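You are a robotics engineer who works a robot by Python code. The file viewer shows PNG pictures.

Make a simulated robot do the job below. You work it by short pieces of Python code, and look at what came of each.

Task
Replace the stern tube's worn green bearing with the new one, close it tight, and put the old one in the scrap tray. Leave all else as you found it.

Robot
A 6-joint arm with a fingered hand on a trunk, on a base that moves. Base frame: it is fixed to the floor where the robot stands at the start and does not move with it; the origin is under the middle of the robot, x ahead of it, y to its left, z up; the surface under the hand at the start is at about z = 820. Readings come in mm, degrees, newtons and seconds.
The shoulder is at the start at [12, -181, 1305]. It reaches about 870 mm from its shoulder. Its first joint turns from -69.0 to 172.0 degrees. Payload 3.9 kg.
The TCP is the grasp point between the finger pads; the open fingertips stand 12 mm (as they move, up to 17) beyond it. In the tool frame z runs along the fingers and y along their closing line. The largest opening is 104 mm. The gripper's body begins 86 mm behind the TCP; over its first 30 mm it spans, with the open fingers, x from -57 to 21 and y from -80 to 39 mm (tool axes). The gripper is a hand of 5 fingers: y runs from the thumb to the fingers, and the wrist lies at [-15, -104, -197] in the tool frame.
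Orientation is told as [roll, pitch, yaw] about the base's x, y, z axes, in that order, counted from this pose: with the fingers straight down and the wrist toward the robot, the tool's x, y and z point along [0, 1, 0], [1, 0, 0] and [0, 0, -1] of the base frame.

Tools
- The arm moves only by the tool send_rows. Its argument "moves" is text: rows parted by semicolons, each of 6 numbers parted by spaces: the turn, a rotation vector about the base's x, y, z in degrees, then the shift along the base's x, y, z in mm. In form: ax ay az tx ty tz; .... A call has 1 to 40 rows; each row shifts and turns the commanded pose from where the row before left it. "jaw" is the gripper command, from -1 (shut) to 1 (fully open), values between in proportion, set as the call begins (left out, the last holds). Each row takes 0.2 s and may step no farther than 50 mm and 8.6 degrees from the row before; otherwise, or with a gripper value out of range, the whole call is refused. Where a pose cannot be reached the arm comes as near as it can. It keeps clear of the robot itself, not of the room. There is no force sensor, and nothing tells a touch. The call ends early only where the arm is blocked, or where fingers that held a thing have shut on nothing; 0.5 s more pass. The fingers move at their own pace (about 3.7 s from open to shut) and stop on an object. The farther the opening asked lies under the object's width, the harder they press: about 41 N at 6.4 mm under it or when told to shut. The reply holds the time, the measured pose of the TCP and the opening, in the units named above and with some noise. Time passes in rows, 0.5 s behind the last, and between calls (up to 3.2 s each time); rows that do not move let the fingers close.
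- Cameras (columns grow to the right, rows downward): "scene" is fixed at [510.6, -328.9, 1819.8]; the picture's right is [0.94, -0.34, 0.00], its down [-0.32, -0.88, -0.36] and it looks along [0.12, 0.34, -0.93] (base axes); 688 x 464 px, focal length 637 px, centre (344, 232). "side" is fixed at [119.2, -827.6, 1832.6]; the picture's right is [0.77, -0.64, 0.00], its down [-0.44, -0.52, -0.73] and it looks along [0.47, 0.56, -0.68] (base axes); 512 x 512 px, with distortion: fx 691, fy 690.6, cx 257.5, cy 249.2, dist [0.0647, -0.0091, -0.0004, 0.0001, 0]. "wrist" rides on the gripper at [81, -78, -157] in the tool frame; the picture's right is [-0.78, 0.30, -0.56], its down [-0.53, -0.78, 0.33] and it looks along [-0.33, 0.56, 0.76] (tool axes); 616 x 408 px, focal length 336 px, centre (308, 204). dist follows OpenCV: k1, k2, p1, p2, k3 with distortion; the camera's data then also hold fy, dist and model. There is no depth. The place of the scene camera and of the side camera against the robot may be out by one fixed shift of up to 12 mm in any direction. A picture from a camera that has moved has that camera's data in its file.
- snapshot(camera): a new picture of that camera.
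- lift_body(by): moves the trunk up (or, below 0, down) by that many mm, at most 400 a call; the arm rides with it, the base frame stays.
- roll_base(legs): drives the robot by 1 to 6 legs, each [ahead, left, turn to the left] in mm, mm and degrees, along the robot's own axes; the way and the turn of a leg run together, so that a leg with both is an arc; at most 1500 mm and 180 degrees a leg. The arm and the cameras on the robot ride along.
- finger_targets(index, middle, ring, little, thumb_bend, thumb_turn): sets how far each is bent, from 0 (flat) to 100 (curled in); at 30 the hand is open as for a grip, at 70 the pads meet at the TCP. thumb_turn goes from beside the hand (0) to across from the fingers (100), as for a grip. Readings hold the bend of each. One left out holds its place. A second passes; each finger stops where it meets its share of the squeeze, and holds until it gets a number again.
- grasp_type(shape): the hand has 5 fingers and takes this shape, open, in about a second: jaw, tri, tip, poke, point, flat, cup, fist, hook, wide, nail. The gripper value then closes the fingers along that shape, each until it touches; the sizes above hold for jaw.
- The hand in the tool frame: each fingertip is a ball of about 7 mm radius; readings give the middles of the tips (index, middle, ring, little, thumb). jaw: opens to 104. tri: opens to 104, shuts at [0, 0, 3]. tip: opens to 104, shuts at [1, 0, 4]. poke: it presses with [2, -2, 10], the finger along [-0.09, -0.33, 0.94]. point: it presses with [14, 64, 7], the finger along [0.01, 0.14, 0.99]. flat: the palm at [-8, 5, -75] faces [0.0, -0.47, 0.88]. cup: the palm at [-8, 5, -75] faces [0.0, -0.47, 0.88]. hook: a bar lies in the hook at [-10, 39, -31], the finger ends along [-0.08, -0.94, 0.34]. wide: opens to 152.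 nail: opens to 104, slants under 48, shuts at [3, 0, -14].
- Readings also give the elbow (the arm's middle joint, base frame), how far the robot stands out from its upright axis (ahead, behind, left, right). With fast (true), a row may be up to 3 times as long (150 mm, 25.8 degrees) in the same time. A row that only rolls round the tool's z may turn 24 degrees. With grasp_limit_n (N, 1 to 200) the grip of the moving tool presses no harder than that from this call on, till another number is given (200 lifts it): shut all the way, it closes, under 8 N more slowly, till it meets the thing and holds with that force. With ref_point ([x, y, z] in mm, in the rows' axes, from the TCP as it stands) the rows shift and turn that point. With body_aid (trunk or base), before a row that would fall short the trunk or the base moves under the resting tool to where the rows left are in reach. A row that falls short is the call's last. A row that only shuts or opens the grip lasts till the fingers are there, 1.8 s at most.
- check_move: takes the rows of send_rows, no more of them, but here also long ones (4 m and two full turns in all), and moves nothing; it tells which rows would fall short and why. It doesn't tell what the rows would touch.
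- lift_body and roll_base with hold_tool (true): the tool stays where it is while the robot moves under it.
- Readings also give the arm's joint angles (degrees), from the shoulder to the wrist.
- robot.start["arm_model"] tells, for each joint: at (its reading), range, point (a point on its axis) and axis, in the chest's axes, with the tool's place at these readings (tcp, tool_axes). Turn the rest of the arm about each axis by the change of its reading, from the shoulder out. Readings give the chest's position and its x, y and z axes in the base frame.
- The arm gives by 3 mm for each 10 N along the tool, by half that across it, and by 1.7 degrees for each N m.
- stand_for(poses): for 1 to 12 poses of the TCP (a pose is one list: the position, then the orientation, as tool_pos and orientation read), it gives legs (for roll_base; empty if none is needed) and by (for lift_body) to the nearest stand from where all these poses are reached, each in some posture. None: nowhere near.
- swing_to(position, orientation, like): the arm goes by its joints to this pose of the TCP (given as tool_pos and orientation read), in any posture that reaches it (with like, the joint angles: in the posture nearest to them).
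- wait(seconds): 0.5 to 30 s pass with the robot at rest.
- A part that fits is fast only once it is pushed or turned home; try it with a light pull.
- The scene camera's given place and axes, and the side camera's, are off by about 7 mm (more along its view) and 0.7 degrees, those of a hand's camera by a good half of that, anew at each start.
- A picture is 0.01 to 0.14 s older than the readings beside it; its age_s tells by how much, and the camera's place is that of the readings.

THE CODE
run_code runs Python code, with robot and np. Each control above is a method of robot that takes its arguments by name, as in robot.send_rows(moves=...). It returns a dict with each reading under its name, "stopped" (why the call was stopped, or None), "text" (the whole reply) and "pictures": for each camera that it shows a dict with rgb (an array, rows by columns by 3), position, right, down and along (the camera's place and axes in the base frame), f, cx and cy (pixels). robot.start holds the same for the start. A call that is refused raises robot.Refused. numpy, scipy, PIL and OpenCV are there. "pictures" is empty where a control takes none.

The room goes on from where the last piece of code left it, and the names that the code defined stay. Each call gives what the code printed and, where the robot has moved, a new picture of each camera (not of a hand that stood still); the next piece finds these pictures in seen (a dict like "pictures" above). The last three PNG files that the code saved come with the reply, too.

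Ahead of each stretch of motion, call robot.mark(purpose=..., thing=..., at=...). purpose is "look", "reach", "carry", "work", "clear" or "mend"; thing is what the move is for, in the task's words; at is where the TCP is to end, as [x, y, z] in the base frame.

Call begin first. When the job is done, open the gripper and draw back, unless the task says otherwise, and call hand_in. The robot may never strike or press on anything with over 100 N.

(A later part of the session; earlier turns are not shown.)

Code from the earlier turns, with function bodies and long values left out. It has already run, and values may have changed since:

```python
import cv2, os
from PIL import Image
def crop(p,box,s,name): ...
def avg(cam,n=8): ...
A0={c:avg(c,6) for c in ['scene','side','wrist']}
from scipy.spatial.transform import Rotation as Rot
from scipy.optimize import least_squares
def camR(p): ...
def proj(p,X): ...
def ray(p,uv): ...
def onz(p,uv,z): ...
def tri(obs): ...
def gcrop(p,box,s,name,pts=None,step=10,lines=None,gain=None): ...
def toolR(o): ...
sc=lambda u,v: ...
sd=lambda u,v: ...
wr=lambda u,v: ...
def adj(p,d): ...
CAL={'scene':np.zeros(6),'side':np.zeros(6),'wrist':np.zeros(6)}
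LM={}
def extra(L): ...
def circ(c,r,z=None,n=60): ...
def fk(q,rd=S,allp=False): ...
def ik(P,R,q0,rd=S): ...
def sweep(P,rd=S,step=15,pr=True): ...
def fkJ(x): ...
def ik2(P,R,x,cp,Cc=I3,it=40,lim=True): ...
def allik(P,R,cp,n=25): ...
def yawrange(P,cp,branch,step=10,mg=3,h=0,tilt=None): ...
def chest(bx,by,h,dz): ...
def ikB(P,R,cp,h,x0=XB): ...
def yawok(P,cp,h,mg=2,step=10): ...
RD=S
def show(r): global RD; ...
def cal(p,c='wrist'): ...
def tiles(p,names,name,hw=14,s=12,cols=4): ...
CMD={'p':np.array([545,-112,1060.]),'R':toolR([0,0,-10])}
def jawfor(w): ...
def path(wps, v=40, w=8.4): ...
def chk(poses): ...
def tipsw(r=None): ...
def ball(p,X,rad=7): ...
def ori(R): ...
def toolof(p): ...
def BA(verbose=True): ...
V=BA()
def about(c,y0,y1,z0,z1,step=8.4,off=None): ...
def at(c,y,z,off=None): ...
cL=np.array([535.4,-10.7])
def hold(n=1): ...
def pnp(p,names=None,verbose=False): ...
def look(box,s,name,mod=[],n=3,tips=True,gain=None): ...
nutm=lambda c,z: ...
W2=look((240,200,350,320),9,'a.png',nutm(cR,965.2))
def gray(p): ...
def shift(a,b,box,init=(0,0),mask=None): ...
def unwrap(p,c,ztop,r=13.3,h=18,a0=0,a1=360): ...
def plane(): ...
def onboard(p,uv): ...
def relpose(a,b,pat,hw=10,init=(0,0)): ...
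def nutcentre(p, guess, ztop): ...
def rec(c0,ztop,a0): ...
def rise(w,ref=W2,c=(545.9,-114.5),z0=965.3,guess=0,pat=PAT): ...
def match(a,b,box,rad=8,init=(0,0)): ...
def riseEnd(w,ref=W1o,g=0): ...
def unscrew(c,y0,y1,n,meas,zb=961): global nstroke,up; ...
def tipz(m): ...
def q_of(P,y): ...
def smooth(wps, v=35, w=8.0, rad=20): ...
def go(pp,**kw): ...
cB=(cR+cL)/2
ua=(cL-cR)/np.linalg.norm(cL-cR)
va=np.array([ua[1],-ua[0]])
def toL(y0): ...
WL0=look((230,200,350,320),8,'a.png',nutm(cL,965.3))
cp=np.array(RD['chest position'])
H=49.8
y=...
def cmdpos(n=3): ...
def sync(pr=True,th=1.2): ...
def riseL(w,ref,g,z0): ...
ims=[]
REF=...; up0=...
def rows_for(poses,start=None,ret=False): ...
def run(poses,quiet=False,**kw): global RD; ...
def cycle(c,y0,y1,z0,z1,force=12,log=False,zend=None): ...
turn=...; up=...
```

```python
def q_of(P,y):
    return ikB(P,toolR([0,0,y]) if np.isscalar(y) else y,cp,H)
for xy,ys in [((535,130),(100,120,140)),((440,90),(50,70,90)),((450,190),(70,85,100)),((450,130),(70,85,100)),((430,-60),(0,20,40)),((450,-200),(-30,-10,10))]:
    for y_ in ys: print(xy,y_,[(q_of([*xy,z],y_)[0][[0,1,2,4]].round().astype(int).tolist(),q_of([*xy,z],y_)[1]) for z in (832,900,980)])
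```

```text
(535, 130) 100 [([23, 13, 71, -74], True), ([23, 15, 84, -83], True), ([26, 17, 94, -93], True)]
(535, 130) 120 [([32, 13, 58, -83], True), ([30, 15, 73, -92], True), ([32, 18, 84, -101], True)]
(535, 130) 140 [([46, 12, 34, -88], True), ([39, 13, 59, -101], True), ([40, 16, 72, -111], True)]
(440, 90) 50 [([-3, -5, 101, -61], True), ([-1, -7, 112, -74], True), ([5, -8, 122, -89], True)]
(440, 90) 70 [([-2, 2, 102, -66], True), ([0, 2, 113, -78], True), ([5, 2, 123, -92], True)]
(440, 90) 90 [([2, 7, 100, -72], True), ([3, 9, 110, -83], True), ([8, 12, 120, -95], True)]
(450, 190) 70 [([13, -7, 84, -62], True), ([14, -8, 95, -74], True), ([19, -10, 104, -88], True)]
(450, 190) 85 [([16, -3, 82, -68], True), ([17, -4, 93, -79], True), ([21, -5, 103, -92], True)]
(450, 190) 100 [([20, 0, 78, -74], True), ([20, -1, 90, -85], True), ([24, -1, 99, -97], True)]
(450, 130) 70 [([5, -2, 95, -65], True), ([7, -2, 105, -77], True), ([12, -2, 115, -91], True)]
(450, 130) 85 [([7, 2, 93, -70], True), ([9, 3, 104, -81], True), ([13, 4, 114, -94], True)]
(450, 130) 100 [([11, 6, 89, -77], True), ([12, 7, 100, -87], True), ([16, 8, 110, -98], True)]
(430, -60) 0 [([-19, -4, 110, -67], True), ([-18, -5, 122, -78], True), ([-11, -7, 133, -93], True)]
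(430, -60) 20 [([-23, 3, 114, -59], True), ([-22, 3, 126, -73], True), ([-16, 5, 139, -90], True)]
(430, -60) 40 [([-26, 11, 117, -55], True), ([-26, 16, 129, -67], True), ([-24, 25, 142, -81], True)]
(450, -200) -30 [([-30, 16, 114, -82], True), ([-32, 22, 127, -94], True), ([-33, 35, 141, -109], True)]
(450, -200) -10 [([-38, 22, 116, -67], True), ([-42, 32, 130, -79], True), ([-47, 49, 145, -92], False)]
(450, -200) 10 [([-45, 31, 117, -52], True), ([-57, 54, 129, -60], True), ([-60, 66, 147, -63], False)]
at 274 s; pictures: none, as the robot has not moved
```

```python
pkL=np.array([535,135.])
robot.mark(purpose='carry',thing='left gland nut',at=[535,135,835])
r=go(smooth([(np.r_[cL,981],145,5),(np.r_[cL,1002],138,12),([535,110,990],125),(np.r_[pkL,920],120),(np.r_[pkL,850],120,25),(np.r_[pkL,834.5],120,5)],rad=20))
w=look((230,200,350,320),6,None); ims=[w['im']]
r=go(hold(1),jaw=jawfor(40))
W8=look((230,200,350,320),6,None,nutm(RD['tool_pos'],838)); ims.append(W8['im']); Image.fromarray(np.hstack(ims)).save('a.png')
```

```text
t 277.2 pos [534.7, 135.4, 834.5] ori [0.2, 0.2, 119.7] w 17.9 stop None q [31.8, 12.7, 0.0, 59.3, 46.5, -83.4, -77.7]
   err [-0.35  0.45  0.02] [-0.27  0.07 -0.3 ] tips [[9.0, 14.8, 4.1], [-9.1, 15.4, 3.9], [0.5, -19.2, 2.9]]
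t 279.1 pos [534.8, 135.5, 834.5] ori [0.2, 0.2, 119.7] w 39.1 stop None q [31.8, 12.7, 0.0, 59.4, 46.5, -83.4, -77.7]
   err [-0.25  0.55  0.02] [-0.27  0.07 -0.3 ] tips [[8.7, 26.8, 4.4], [-8.9, 27.0, 4.0], [1.0, -28.1, 2.4]]
at 279 s; pictures: scene, wrist, side, a.png
```

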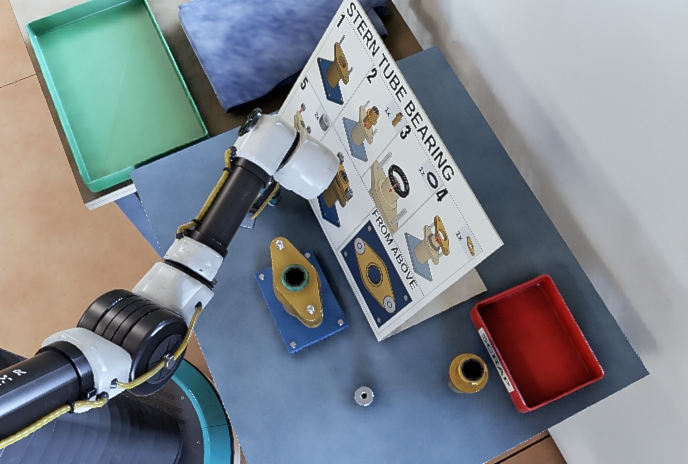

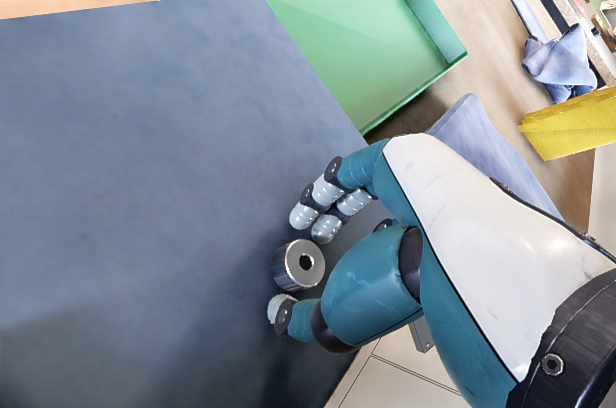

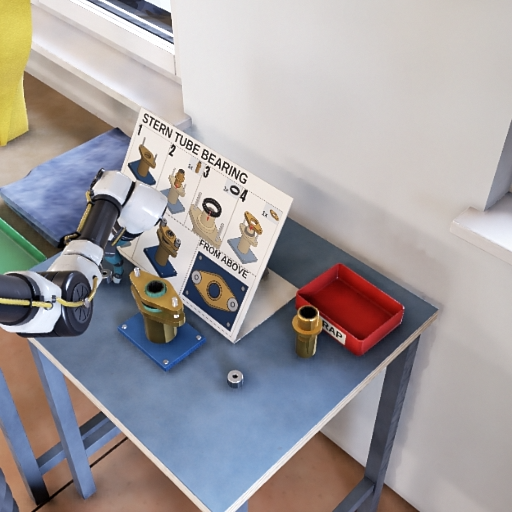

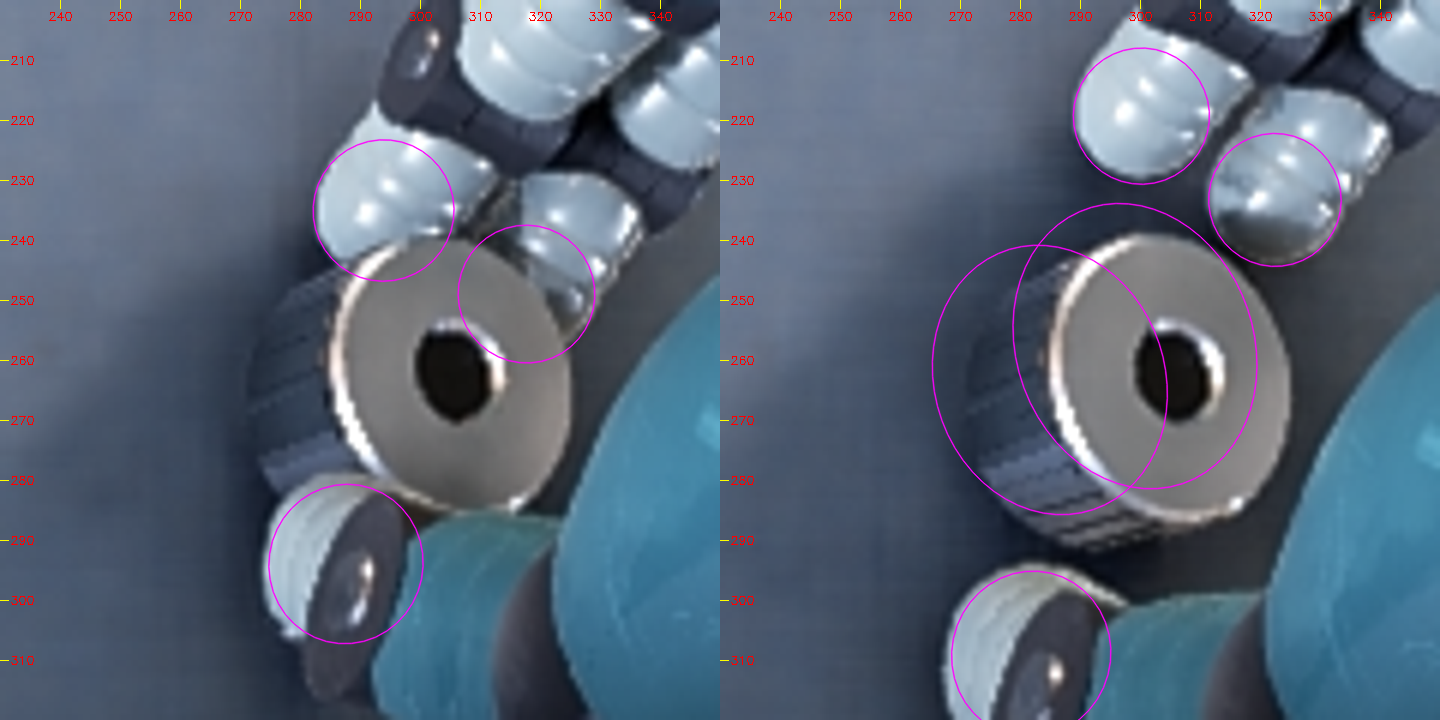

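```python
YB=5.8
def topview(p,c,z,hw=(75,45),s=8,yaw=YB,gain=None):
    u=np.array([-np.sin(np.radians(yaw)),np.cos(np.radians(yaw))]); v=np.array([u[1],-u[0]])
    aa,bb=np.meshgrid(hw[0]-(np.arange(2*hw[0]*s)+.5)/s,hw[1]-(np.arange(2*hw[1]*s)+.5)/s)
    X=np.concatenate([np.array(c[:2])+aa[...,None]*u+bb[...,None]*v,np.full(aa.shape+(1,),z)],-1)
    m=proj(p,X.reshape(-1,3)).reshape(*aa.shape,2).astype(np.float32)-0.5
    a=p['rgb'] if not gain else (255*(p['rgb']/255.)**gain).astype(np.uint8)
    im=cv2.remap(a,m[...,0],m[...,1],cv2.INTER_CUBIC)
    def ci(a,b,r,col=(255,0,255)): cv2.circle(im,(int((hw[0]-a)*s*16)-8,int((hw[1]-b)*s*16)-8),int(r*s*16),col,1,cv2.LINE_AA,4)
    return im,ci
robot.mark(purpose='reach',thing='gland plate',at=[541,-62,947])
r=go(smooth([(np.r_[pkL,862],120,14)]))
r=go(smooth([([535,125,985],105),([539,-30,1000],35),(np.r_[cB,985],YB),(np.r_[cB,972],YB,8)],rad=35,w=8.4),jaw=jawfor(80))
W9=look((150,150,400,408),4,'b.png',[circ(cL,4,963),circ(cB,19,953)])
im,ci=topview(V['w2'],cB,948); ci(0,0,31); ci(0,0,19); ci(52,0,13); ci(-52,0,13)
im2,ci=topview(W9,cB,948); ci(0,0,31); ci(0,0,19); ci(52,0,13); ci(-52,0,13); ci(52,0,4)
Image.fromarray(np.vstack([im,im2])).save('a.png')
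```

```text
t 279.9 pos [535.0, 134.1, 861.9] ori [0.2, 0.2, 119.6] w 39.1 stop None q [30.6, 13.5, 0.0, 66.2, 47.0, -87.3, -73.6]
   err [-0.05 -0.85 -0.08] [-0.27  0.07 -0.4 ] tips [[8.7, 26.8, 4.4], [-8.9, 27.0, 4.0], [1.0, -28.1, 2.4]]
t 284.5 pos [541.2, -63.1, 971.7] ori [0.1, 0.4, 5.5] w 82.0 stop None q [-5.9, 23.3, 0.0, 123.0, -4.9, -92.3, 50.8]
   err [ 0.55 -0.55 -0.28] [ 0.06  0.41 -0.3 ] tips [[8.5, 46.3, 4.1], [-9.0, 47.1, 4.0], [-0.8, -47.0, 3.3]]
at 284 s; pictures: scene, wrist, side, b.png, a.png
```

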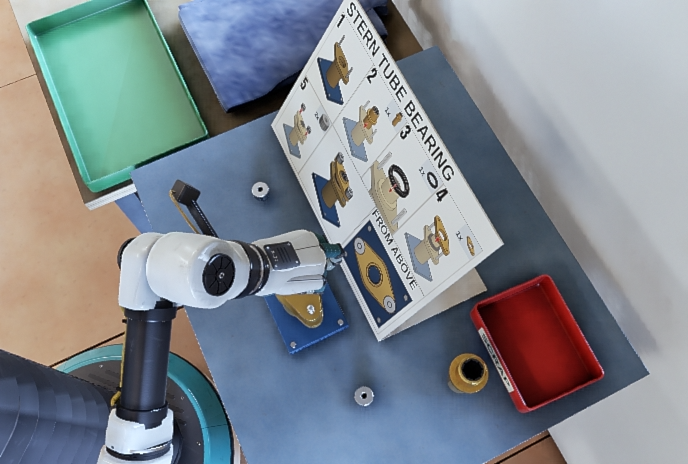

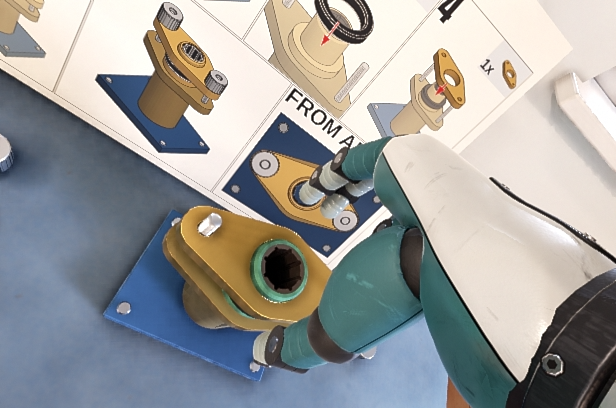

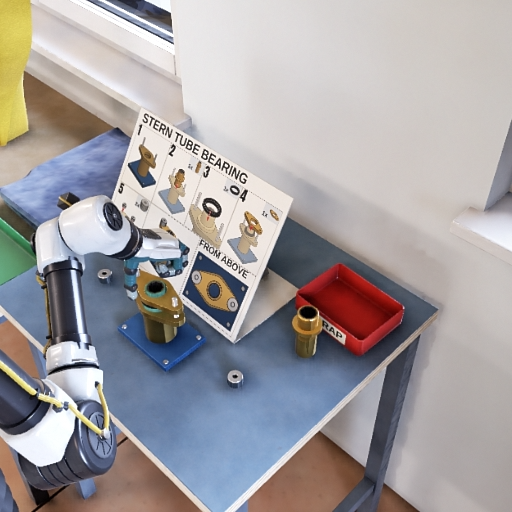

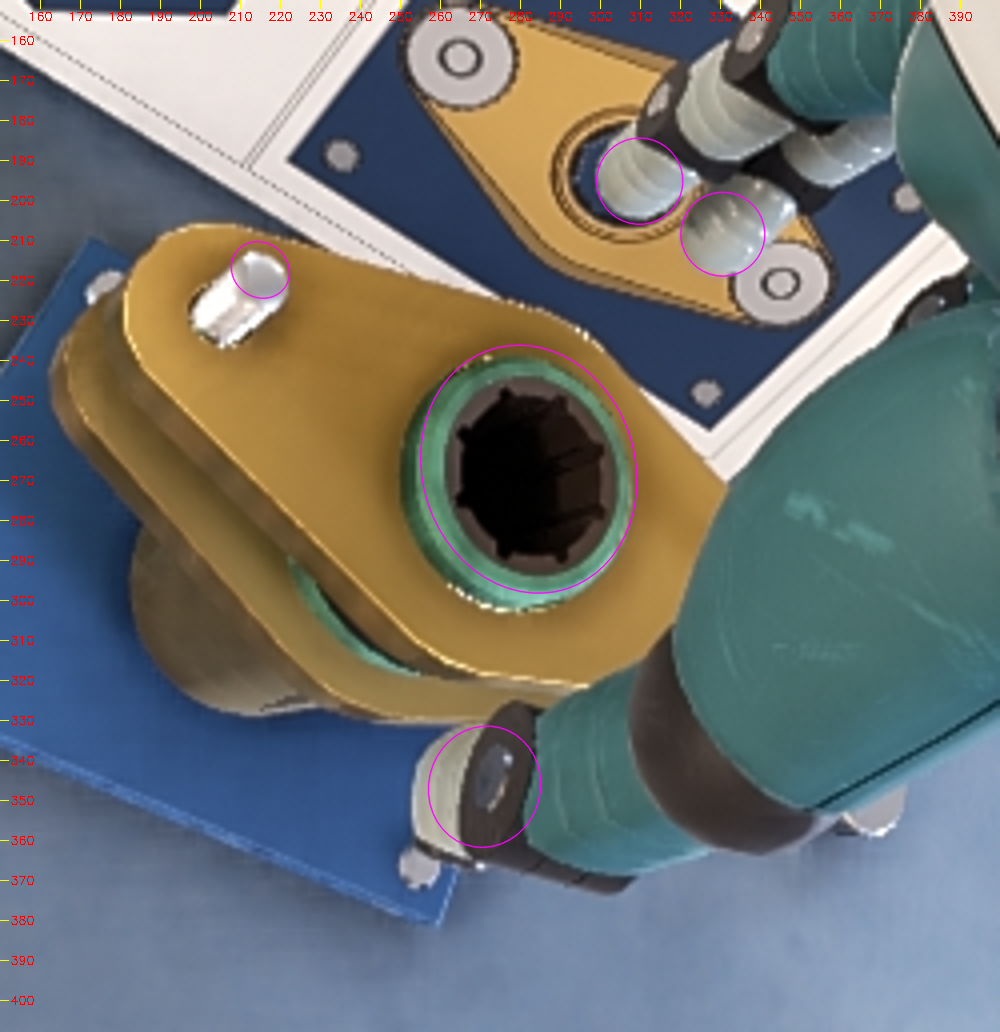

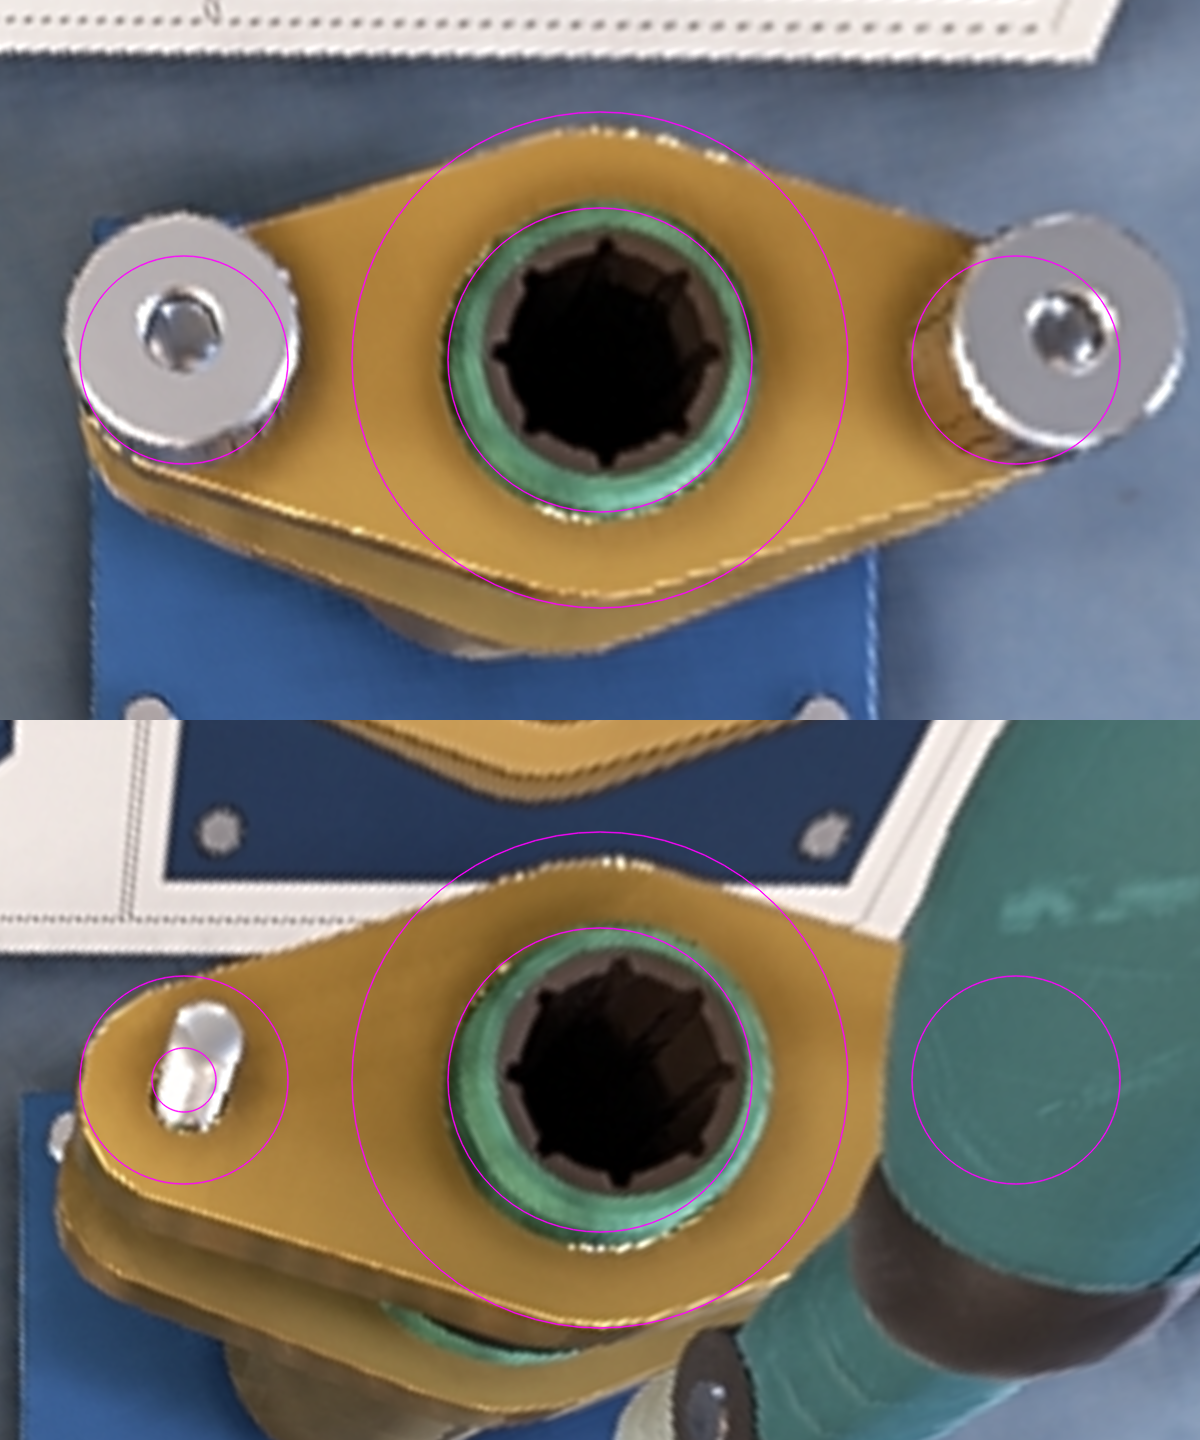

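```python
HANDMASK=np.zeros((408,616),np.uint8); cv2.fillPoly(HANDMASK,[np.array([(280,215),(305,170),(380,128),(440,125),(616,240),(616,408),(235,408),(262,300),(320,270)])],1)
REFS=[V['w2'],V['w3']]
def gray0(p): return cv2.cvtColor(p['rgb'],cv2.COLOR_RGB2GRAY).astype(np.float32)
def mkfeat(ref):
    g=gray(ref); F=[]; c,n=plane()
    for uv in cv2.goodFeaturesToTrack(g,150,0.02,12,mask=1-cv2.dilate(HANDMASK,np.ones((21,21),np.uint8)),blockSize=9)[:,0]+.5:
        if not(12<uv[0]<604 and 12<uv[1]<396): continue
        X=onboard(ref,uv)
        if 838<X[2]<1070 and -150<X[1]<250 and (X-ref['position'])@ref['along']>0:
            o,d=ray(ref,uv); q=[np.linalg.norm(((o+d*(z-o[2])/d[2])[:2]-cB)@np.array([ua/80,va/48]).T) for z in (910,935,965)]
            if min(q)>1 or d[2]>0: F.append((ref,X,n))
    return F
FEAT=mkfeat(V['w2'])+mkfeat(V['w3'])+[(V['w2'],LM[k],np.array([0,0,1.])) for k in('boltNL','boltNR')]+[(V['w3'],LM['boltFL'],np.array([0,0,1.]))]
def refine(w,pr=True,hw=8,feat=None):
    G=gray(w); cur=w
    for it,rad in enumerate((7,3)):
        X=[];U=[];Wt=[]
        for ref,P,n in (feat or FEAT):
            if (P-cur['position'])@cur['along']<50: continue
            u,v=proj(cur,P)[0]; iu,iv=int(u),int(v)
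            if not(hw+rad<iu<615-hw-rad and hw+rad<iv<407-hw-rad) or HANDMASK[iv,iu]: continue
            uu,vv=np.meshgrid(np.arange(iu-hw,iu+hw+1)+.5,np.arange(iv-hw,iv+hw+1)+.5)
            D=np.stack([(uu-cur['cx'])/cur['f'],(vv-cur['cy'])/cur['f'],np.ones_like(uu)],-1)@camR(cur).T
            Q=cur['position']+D*(((P-cur['position'])@n)/(D@n))[...,None]
            m=proj(ref,Q.reshape(-1,3)).reshape(*uu.shape,2).astype(np.float32)-.5
            if 'g' not in ref: ref['g']=gray(ref)
            T=cv2.remap(ref['g'],m[...,0],m[...,1],cv2.INTER_LINEAR)
            c=cv2.matchTemplate(G[iv-hw-rad:iv+hw+rad+1,iu-hw-rad:iu+hw+rad+1],T,cv2.TM_CCOEFF_NORMED); _,mx,_,(a,b)=cv2.minMaxLoc(c)
            if mx<0.88 or not(0<a<2*rad and 0<b<2*rad): continue
            yy,xx=np.mgrid[-1:2,-1:2].reshape(2,-1); k=np.linalg.lstsq(np.c_[xx**2,xx*yy,yy**2,xx,yy,np.ones(9)],c[b-1:b+2,a-1:a+2].ravel(),rcond=None)[0]
            s=np.linalg.solve([[2*k[0],k[1]],[k[1],2*k[2]]],-k[3:5])
            if np.abs(s).max()>1: continue
            X.append(P);U.append((u+a-rad+s[0],v+b-rad+s[1])); Wt.append(2 if n[2]==1 else 1)
        if len(X)<3:
            print('refine: too few',len(X)); return w
        Wt=np.array(Wt)[:,None]
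        s=least_squares(lambda d:np.r_[((proj(adj(w,d),X)-U)*Wt).ravel()/0.3,d/[1.2,1.2,1.2,.3,.3,.3]],np.zeros(6),loss='soft_l1'); cur=adj(w,s.x)
    cur['P'],cur['R']=toolof(adj(cur,-CAL['wrist']))
    if pr: print('refine n',len(X),'rms',(np.sqrt(np.mean(s.fun[:-6]**2))*.3).round(2),'tool',cur['P'],ori(cur['R']),'| read',w['P'],ori(w['R']))
    return cur
W9r=refine(W9); WL0r=refine(WL0); W2r=refine(W2)
FEAT+=mkfeat(W9r)+mkfeat(WL0r)
r=go(path([(np.r_[cB+[-0.8,0],946.5],YB,7)]))
WG0=refine(look((150,150,400,408),4,'b.png'))
r=go(hold(1),jaw=-1,grasp_limit_n=18)
WG1=refine(look((150,150,400,408),4,'a.png'))
```

```text
refine n 76 rms 0.13 tool [541.07 -63.54 971.96] [0.14 0.38 5.58] | read [540.18 -64.28 971.91] [0.08 0.47 5.69]
refine n 81 rms 0.15 tool [535.7  -10.88 980.76] [ 0.05  0.11 -6.77] | read [534.86 -11.93 980.22] [ 0.09  0.01 -6.72]
refine n 66 rms 0.22 tool [ 545.87 -112.    961.96] [ -0.21   0.23 -39.82] | read [ 545.75 -112.25  961.62] [ -0.15   0.34 -40.  ]
t 285.6 pos [540.8, -62.8, 947.4] ori [0.1, 0.4, 5.6] w 82.0 stop None q [-7.3, 21.1, 0.0, 119.5, -7.0, -87.5, 50.6]
   err [ 0.95 -0.25  0.92] [ 0.06  0.41 -0.2 ] tips [[8.5, 46.3, 4.1], [-9.0, 47.1, 4.0], [-0.8, -47.0, 3.3]]
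refine n 167 rms 0.16 tool [540.74 -62.66 946.85] [0.13 0.51 5.57] | read [541.21 -63.38 946.6 ] [0.02 0.54 5.54]
t 287.7 pos [541.2, -62.9, 947.5] ori [0.1, 0.4, 5.5] w 50.4 stop None q [-7.3, 21.1, 0.0, 119.6, -7.1, -87.5, 50.6]
   err [ 1.35 -0.35  1.02] [ 0.06  0.41 -0.3 ] tips [[9.5, 32.3, 4.3], [-9.0, 31.6, 4.3], [-0.1, -34.4, 3.6]]
refine n 166 rms 0.14 tool [541.11 -62.82 946.77] [0.15 0.43 5.56] | read [541.59 -63.47 946.64] [0.04 0.5  5.51]
at 288 s; pictures: scene, wrist, side, b.png, a.png
```

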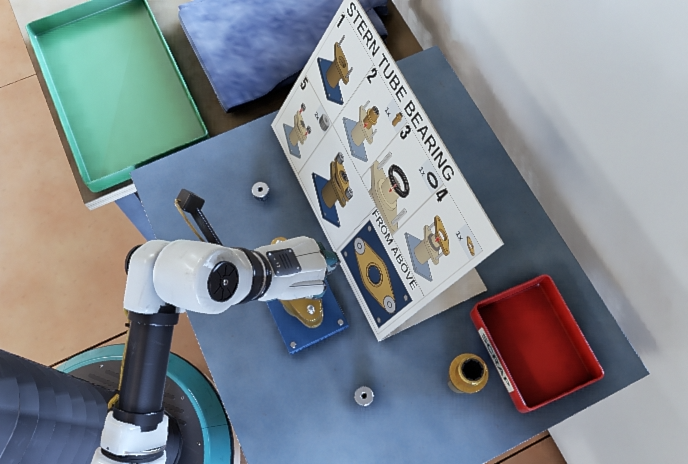

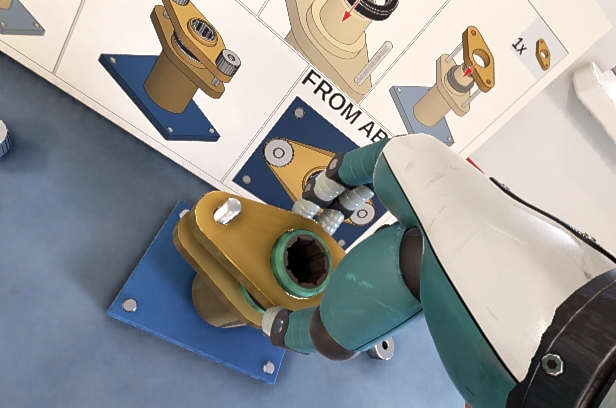

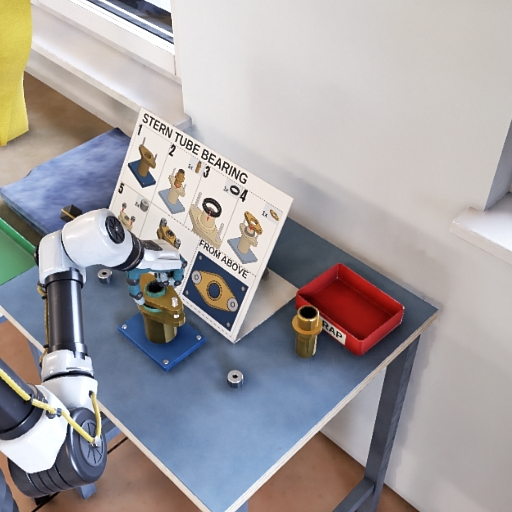

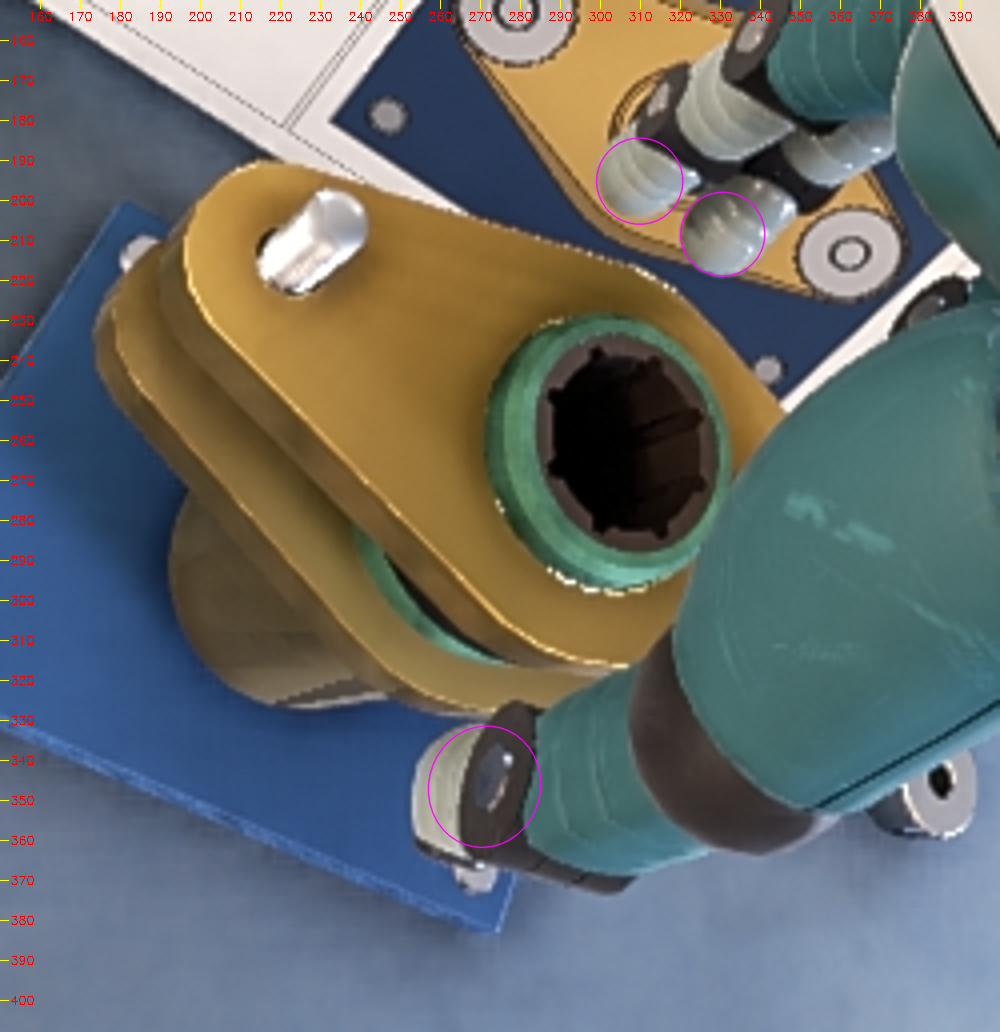

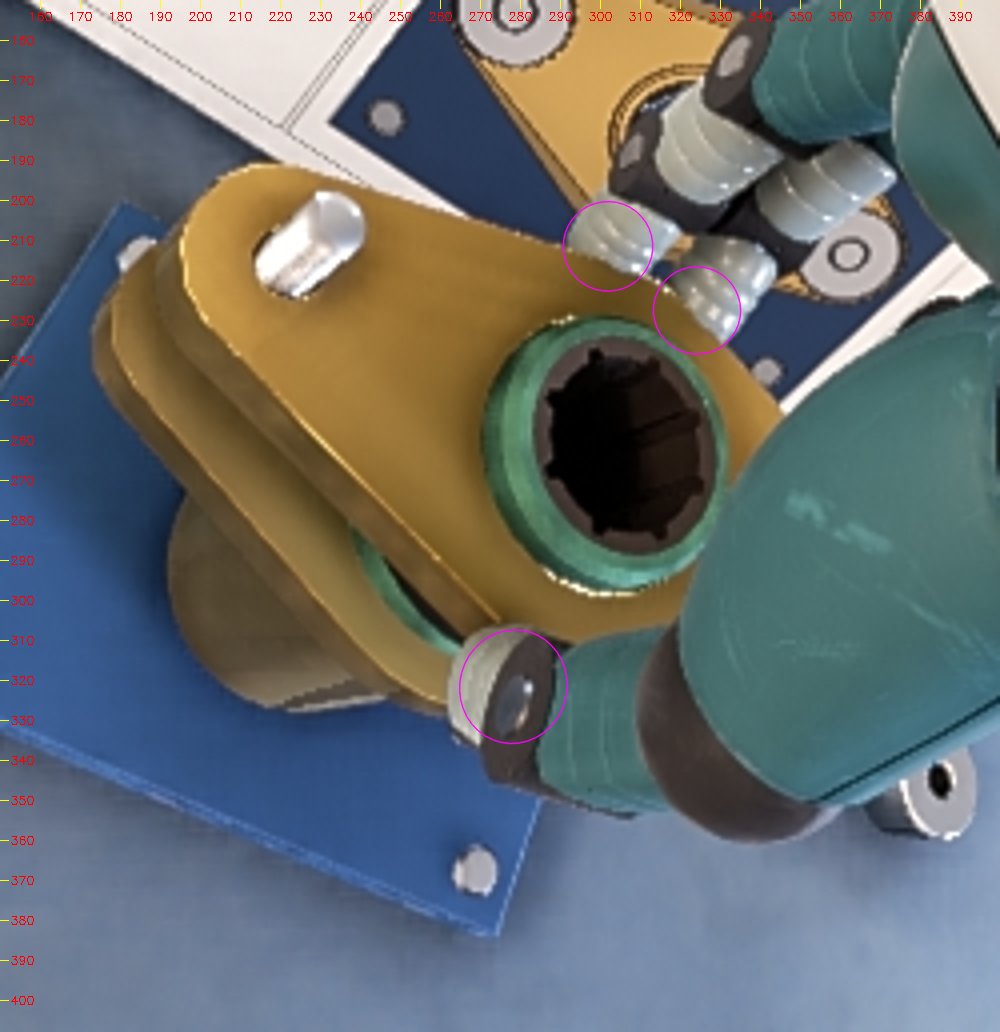

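```python
robot.mark(purpose='carry',thing='gland plate',at=[440,195,833])
r=go(path([(CMD['p']+[0,0,36],YB,4)]))
WG2=refine(look((150,150,400,408),4,'a.png'))
s=cal(avg('side',2),'side'); gcrop(s,(110,220,220,350),7,'b.png')
```

```text
t 289.9 pos [541.1, -62.3, 983.3] ori [0.1, 0.4, 5.6] w 49.7 stop None q [-4.8, 23.5, 0.0, 124.1, -4.5, -94.4, 50.3]
   err [1.25 0.25 0.82] [ 0.06  0.41 -0.2 ] tips [[9.5, 32.3, 4.3], [-9.0, 31.6, 4.3], [-0.1, -34.4, 3.6]]
refine n 189 rms 0.12 tool [541.32 -61.52 982.56] [0.16 0.38 5.63] | read [541.2  -61.3  981.53] [0.1  0.43 5.63]
at 290 s; pictures: scene, wrist, side, a.png, b.png
```

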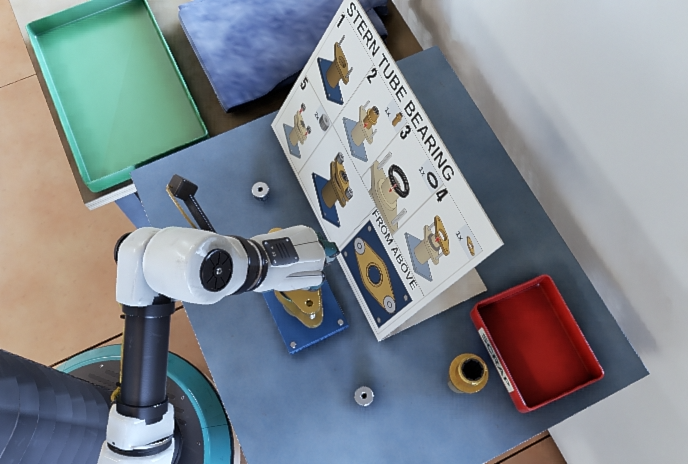

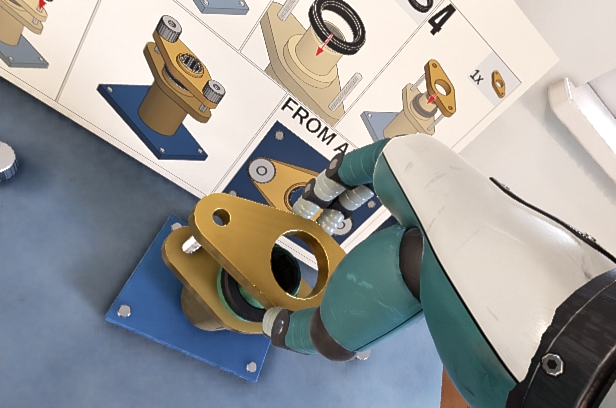

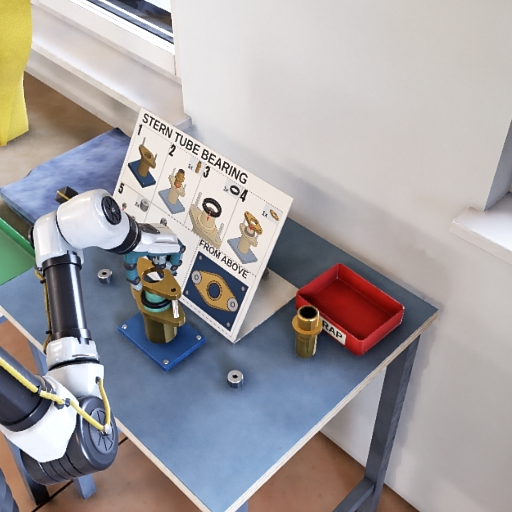

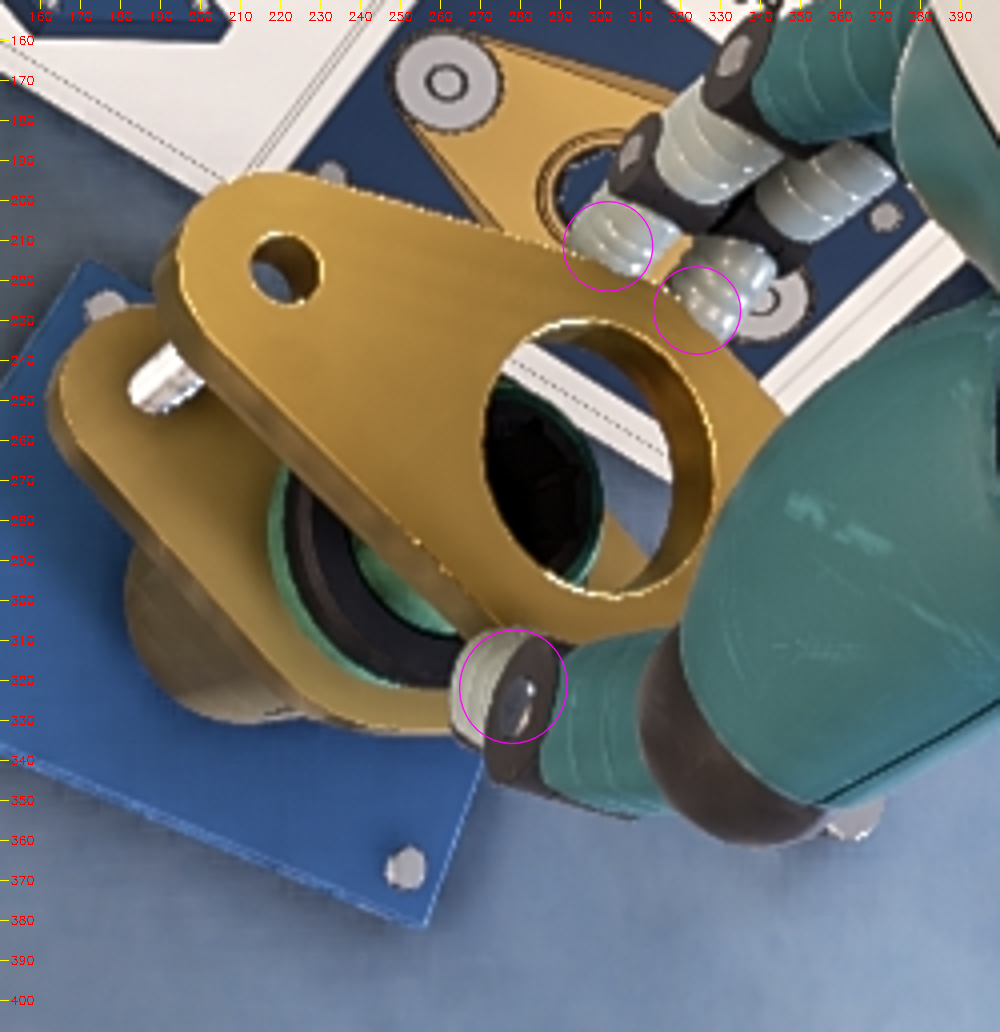

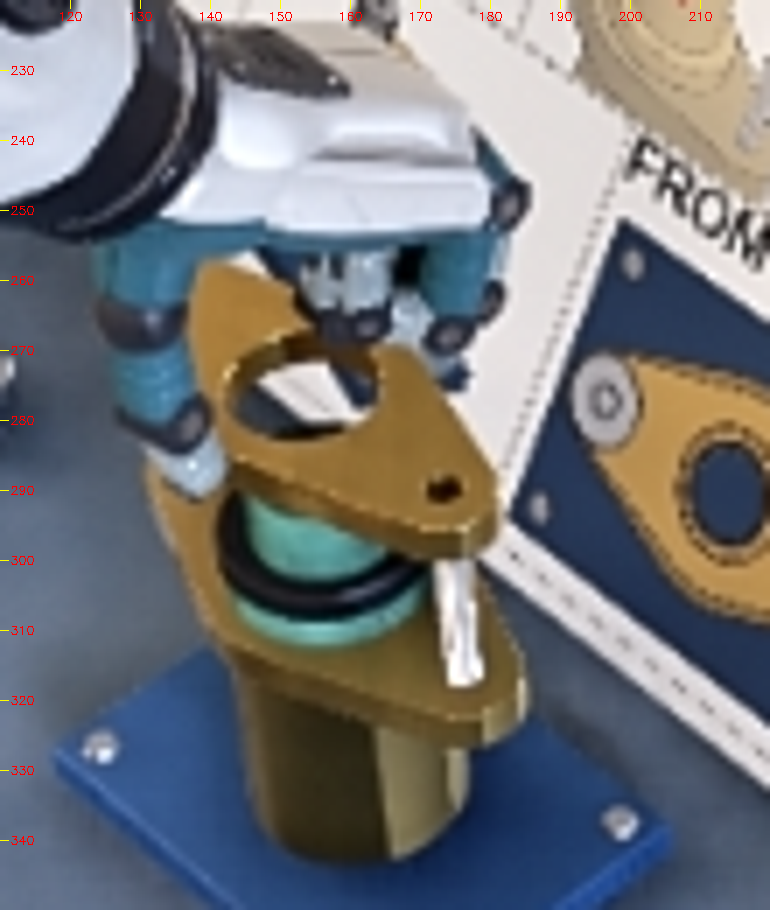

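```python
pkG=np.array([440,195.])
r=go(smooth([([535,-30,998],25),([490,110,985],75),(np.r_[pkG,910],90),(np.r_[pkG,848],90,22),(np.r_[pkG,832.7],90,5)],rad=30,v=30,w=7.5))
WG3=look((150,150,400,408),3,None)
r=go(hold(1),jaw=jawfor(74))
WG4=look((150,150,400,408),3,None); Image.fromarray(np.hstack([WG3['im'],WG4['im']])).save('a.png')
```

```text
t 294.6 pos [439.5, 195.2, 833.1] ori [0.3, 0.3, 89.7] w 48.9 stop None q [16.1, -4.1, 0.0, 82.6, 19.8, -70.5, -41.5]
   err [-0.55  0.25  0.42] [-0.3  0.3 -0.3] tips [[9.5, 32.3, 4.3], [-9.0, 31.6, 4.3], [-0.1, -34.4, 3.6]]
t 295.9 pos [439.4, 195.4, 832.0] ori [0.4, 0.3, 89.8] w 78.0 stop None q [16.0, -4.2, 0.0, 82.6, 19.7, -70.5, -41.5]
   err [-0.65  0.45 -0.68] [-0.3  0.4 -0.2] tips [[8.9, 43.9, 4.2], [-8.3, 48.1, 4.7], [-0.1, -45.2, 3.5]]
at 296 s; pictures: scene, wrist, side, a.png
```

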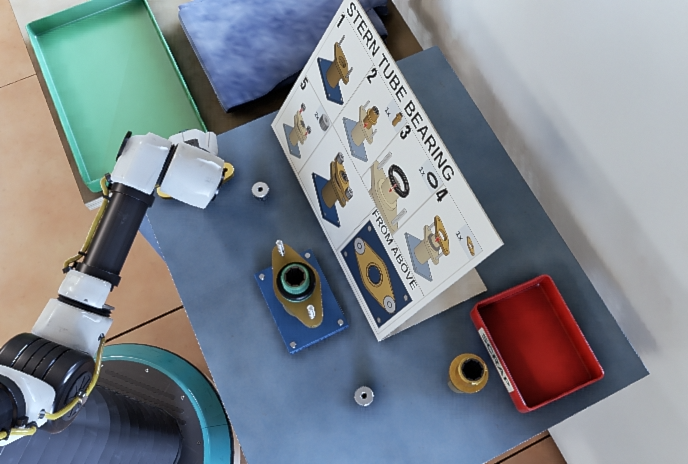

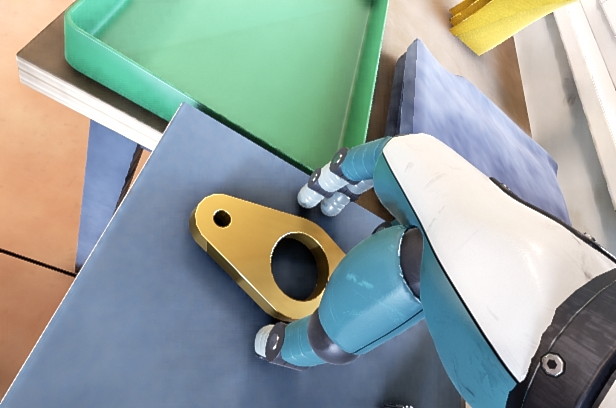

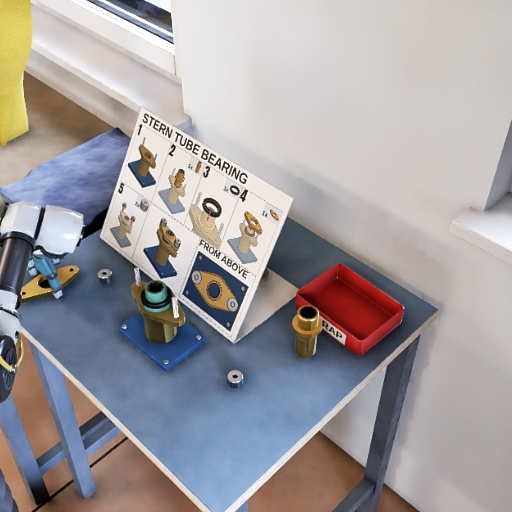

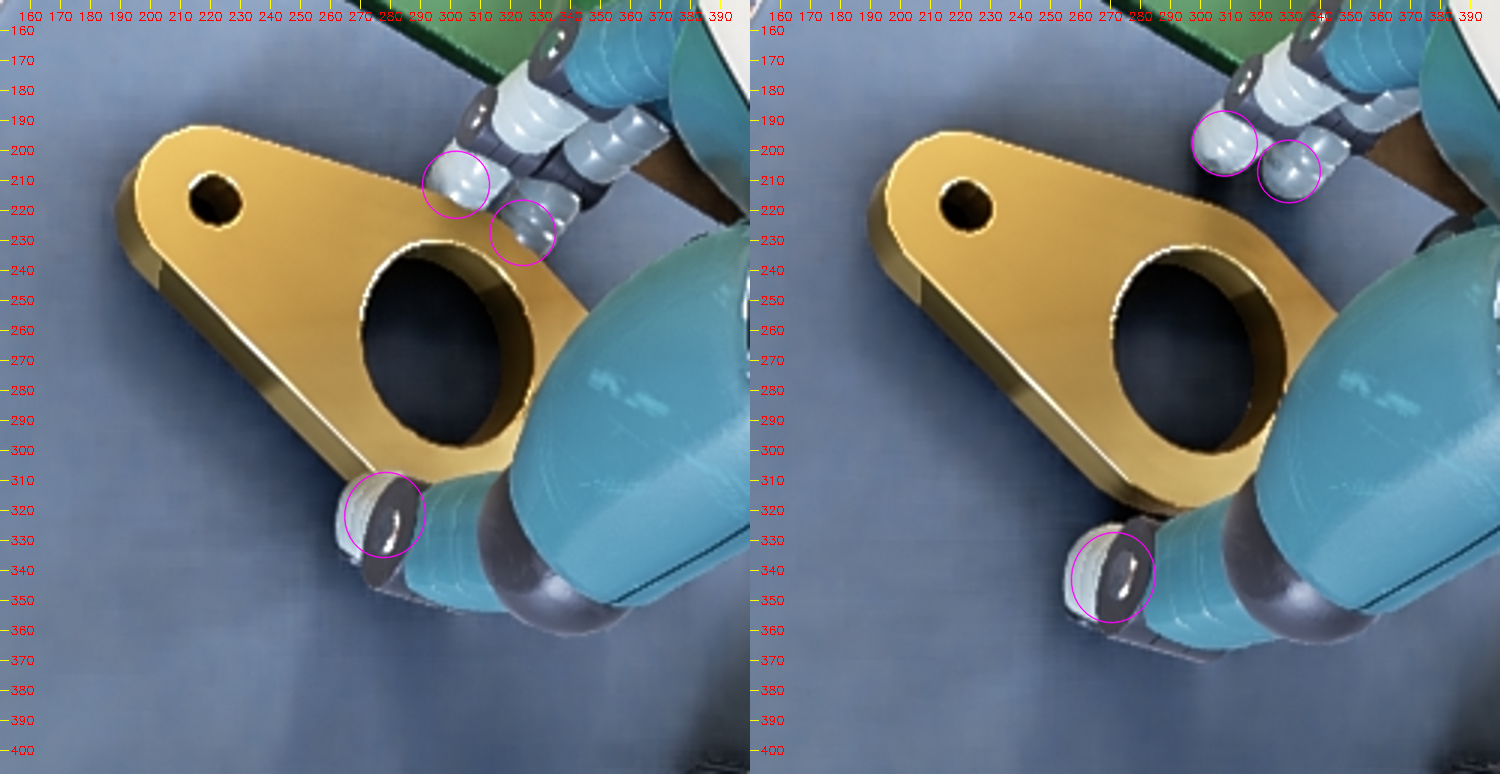

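```python
robot.mark(purpose='reach',thing='black sealing ring',at=[541,-62,935])
r=go(smooth([(np.r_[pkG,875],90,18),([470,130,975],75),([530,-20,1000],28),(np.r_[cB,988],YB),(np.r_[cB+[-0.6,0],966],YB,9)],rad=30,w=8.4),jaw=jawfor(70))
W10=refine(look((150,150,400,408),4,None))
gcrop(W10,(200,200,340,350),8,'a.png',lines=[proj(W10,m) for m in [circ(cB,27,918.5),circ(cB,27,924.5),circ(cB,27,933),circ(cB,19,936)]],gain=0.6)
gcrop(W10,(200,200,340,350),8,'b.png',gain=0.5)
SC2=avg('scene',3); print('green tray',shift(A0['scene'],SC2,(150,60,215,150)),'board',shift(A0['scene'],SC2,(400,150,505,290)))
```

```text
t 300.2 pos [541.1, -62.4, 965.6] ori [0.5, 0.5, 5.7] w 72.1 stop None q [-6.3, 22.8, 0.0, 122.0, -5.2, -90.7, 50.8]
   err [ 1.05  0.15 -0.38] [ 0.45  0.55 -0.1 ] tips [[9.5, 41.9, 3.3], [-9.2, 41.3, 3.8], [0.8, -42.2, 2.4]]
refine n 181 rms 0.12 tool [541.03 -62.25 964.92] [0.42 0.54 5.73] | read [540.23 -62.89 964.81] [0.4  0.65 5.72]
green tray (array([0.06, 0.15], dtype=float32), 0.995) board (array([0.01, 0.01], dtype=float32), 0.999)
at 300 s; pictures: scene, wrist, side, a.png, b.png
```

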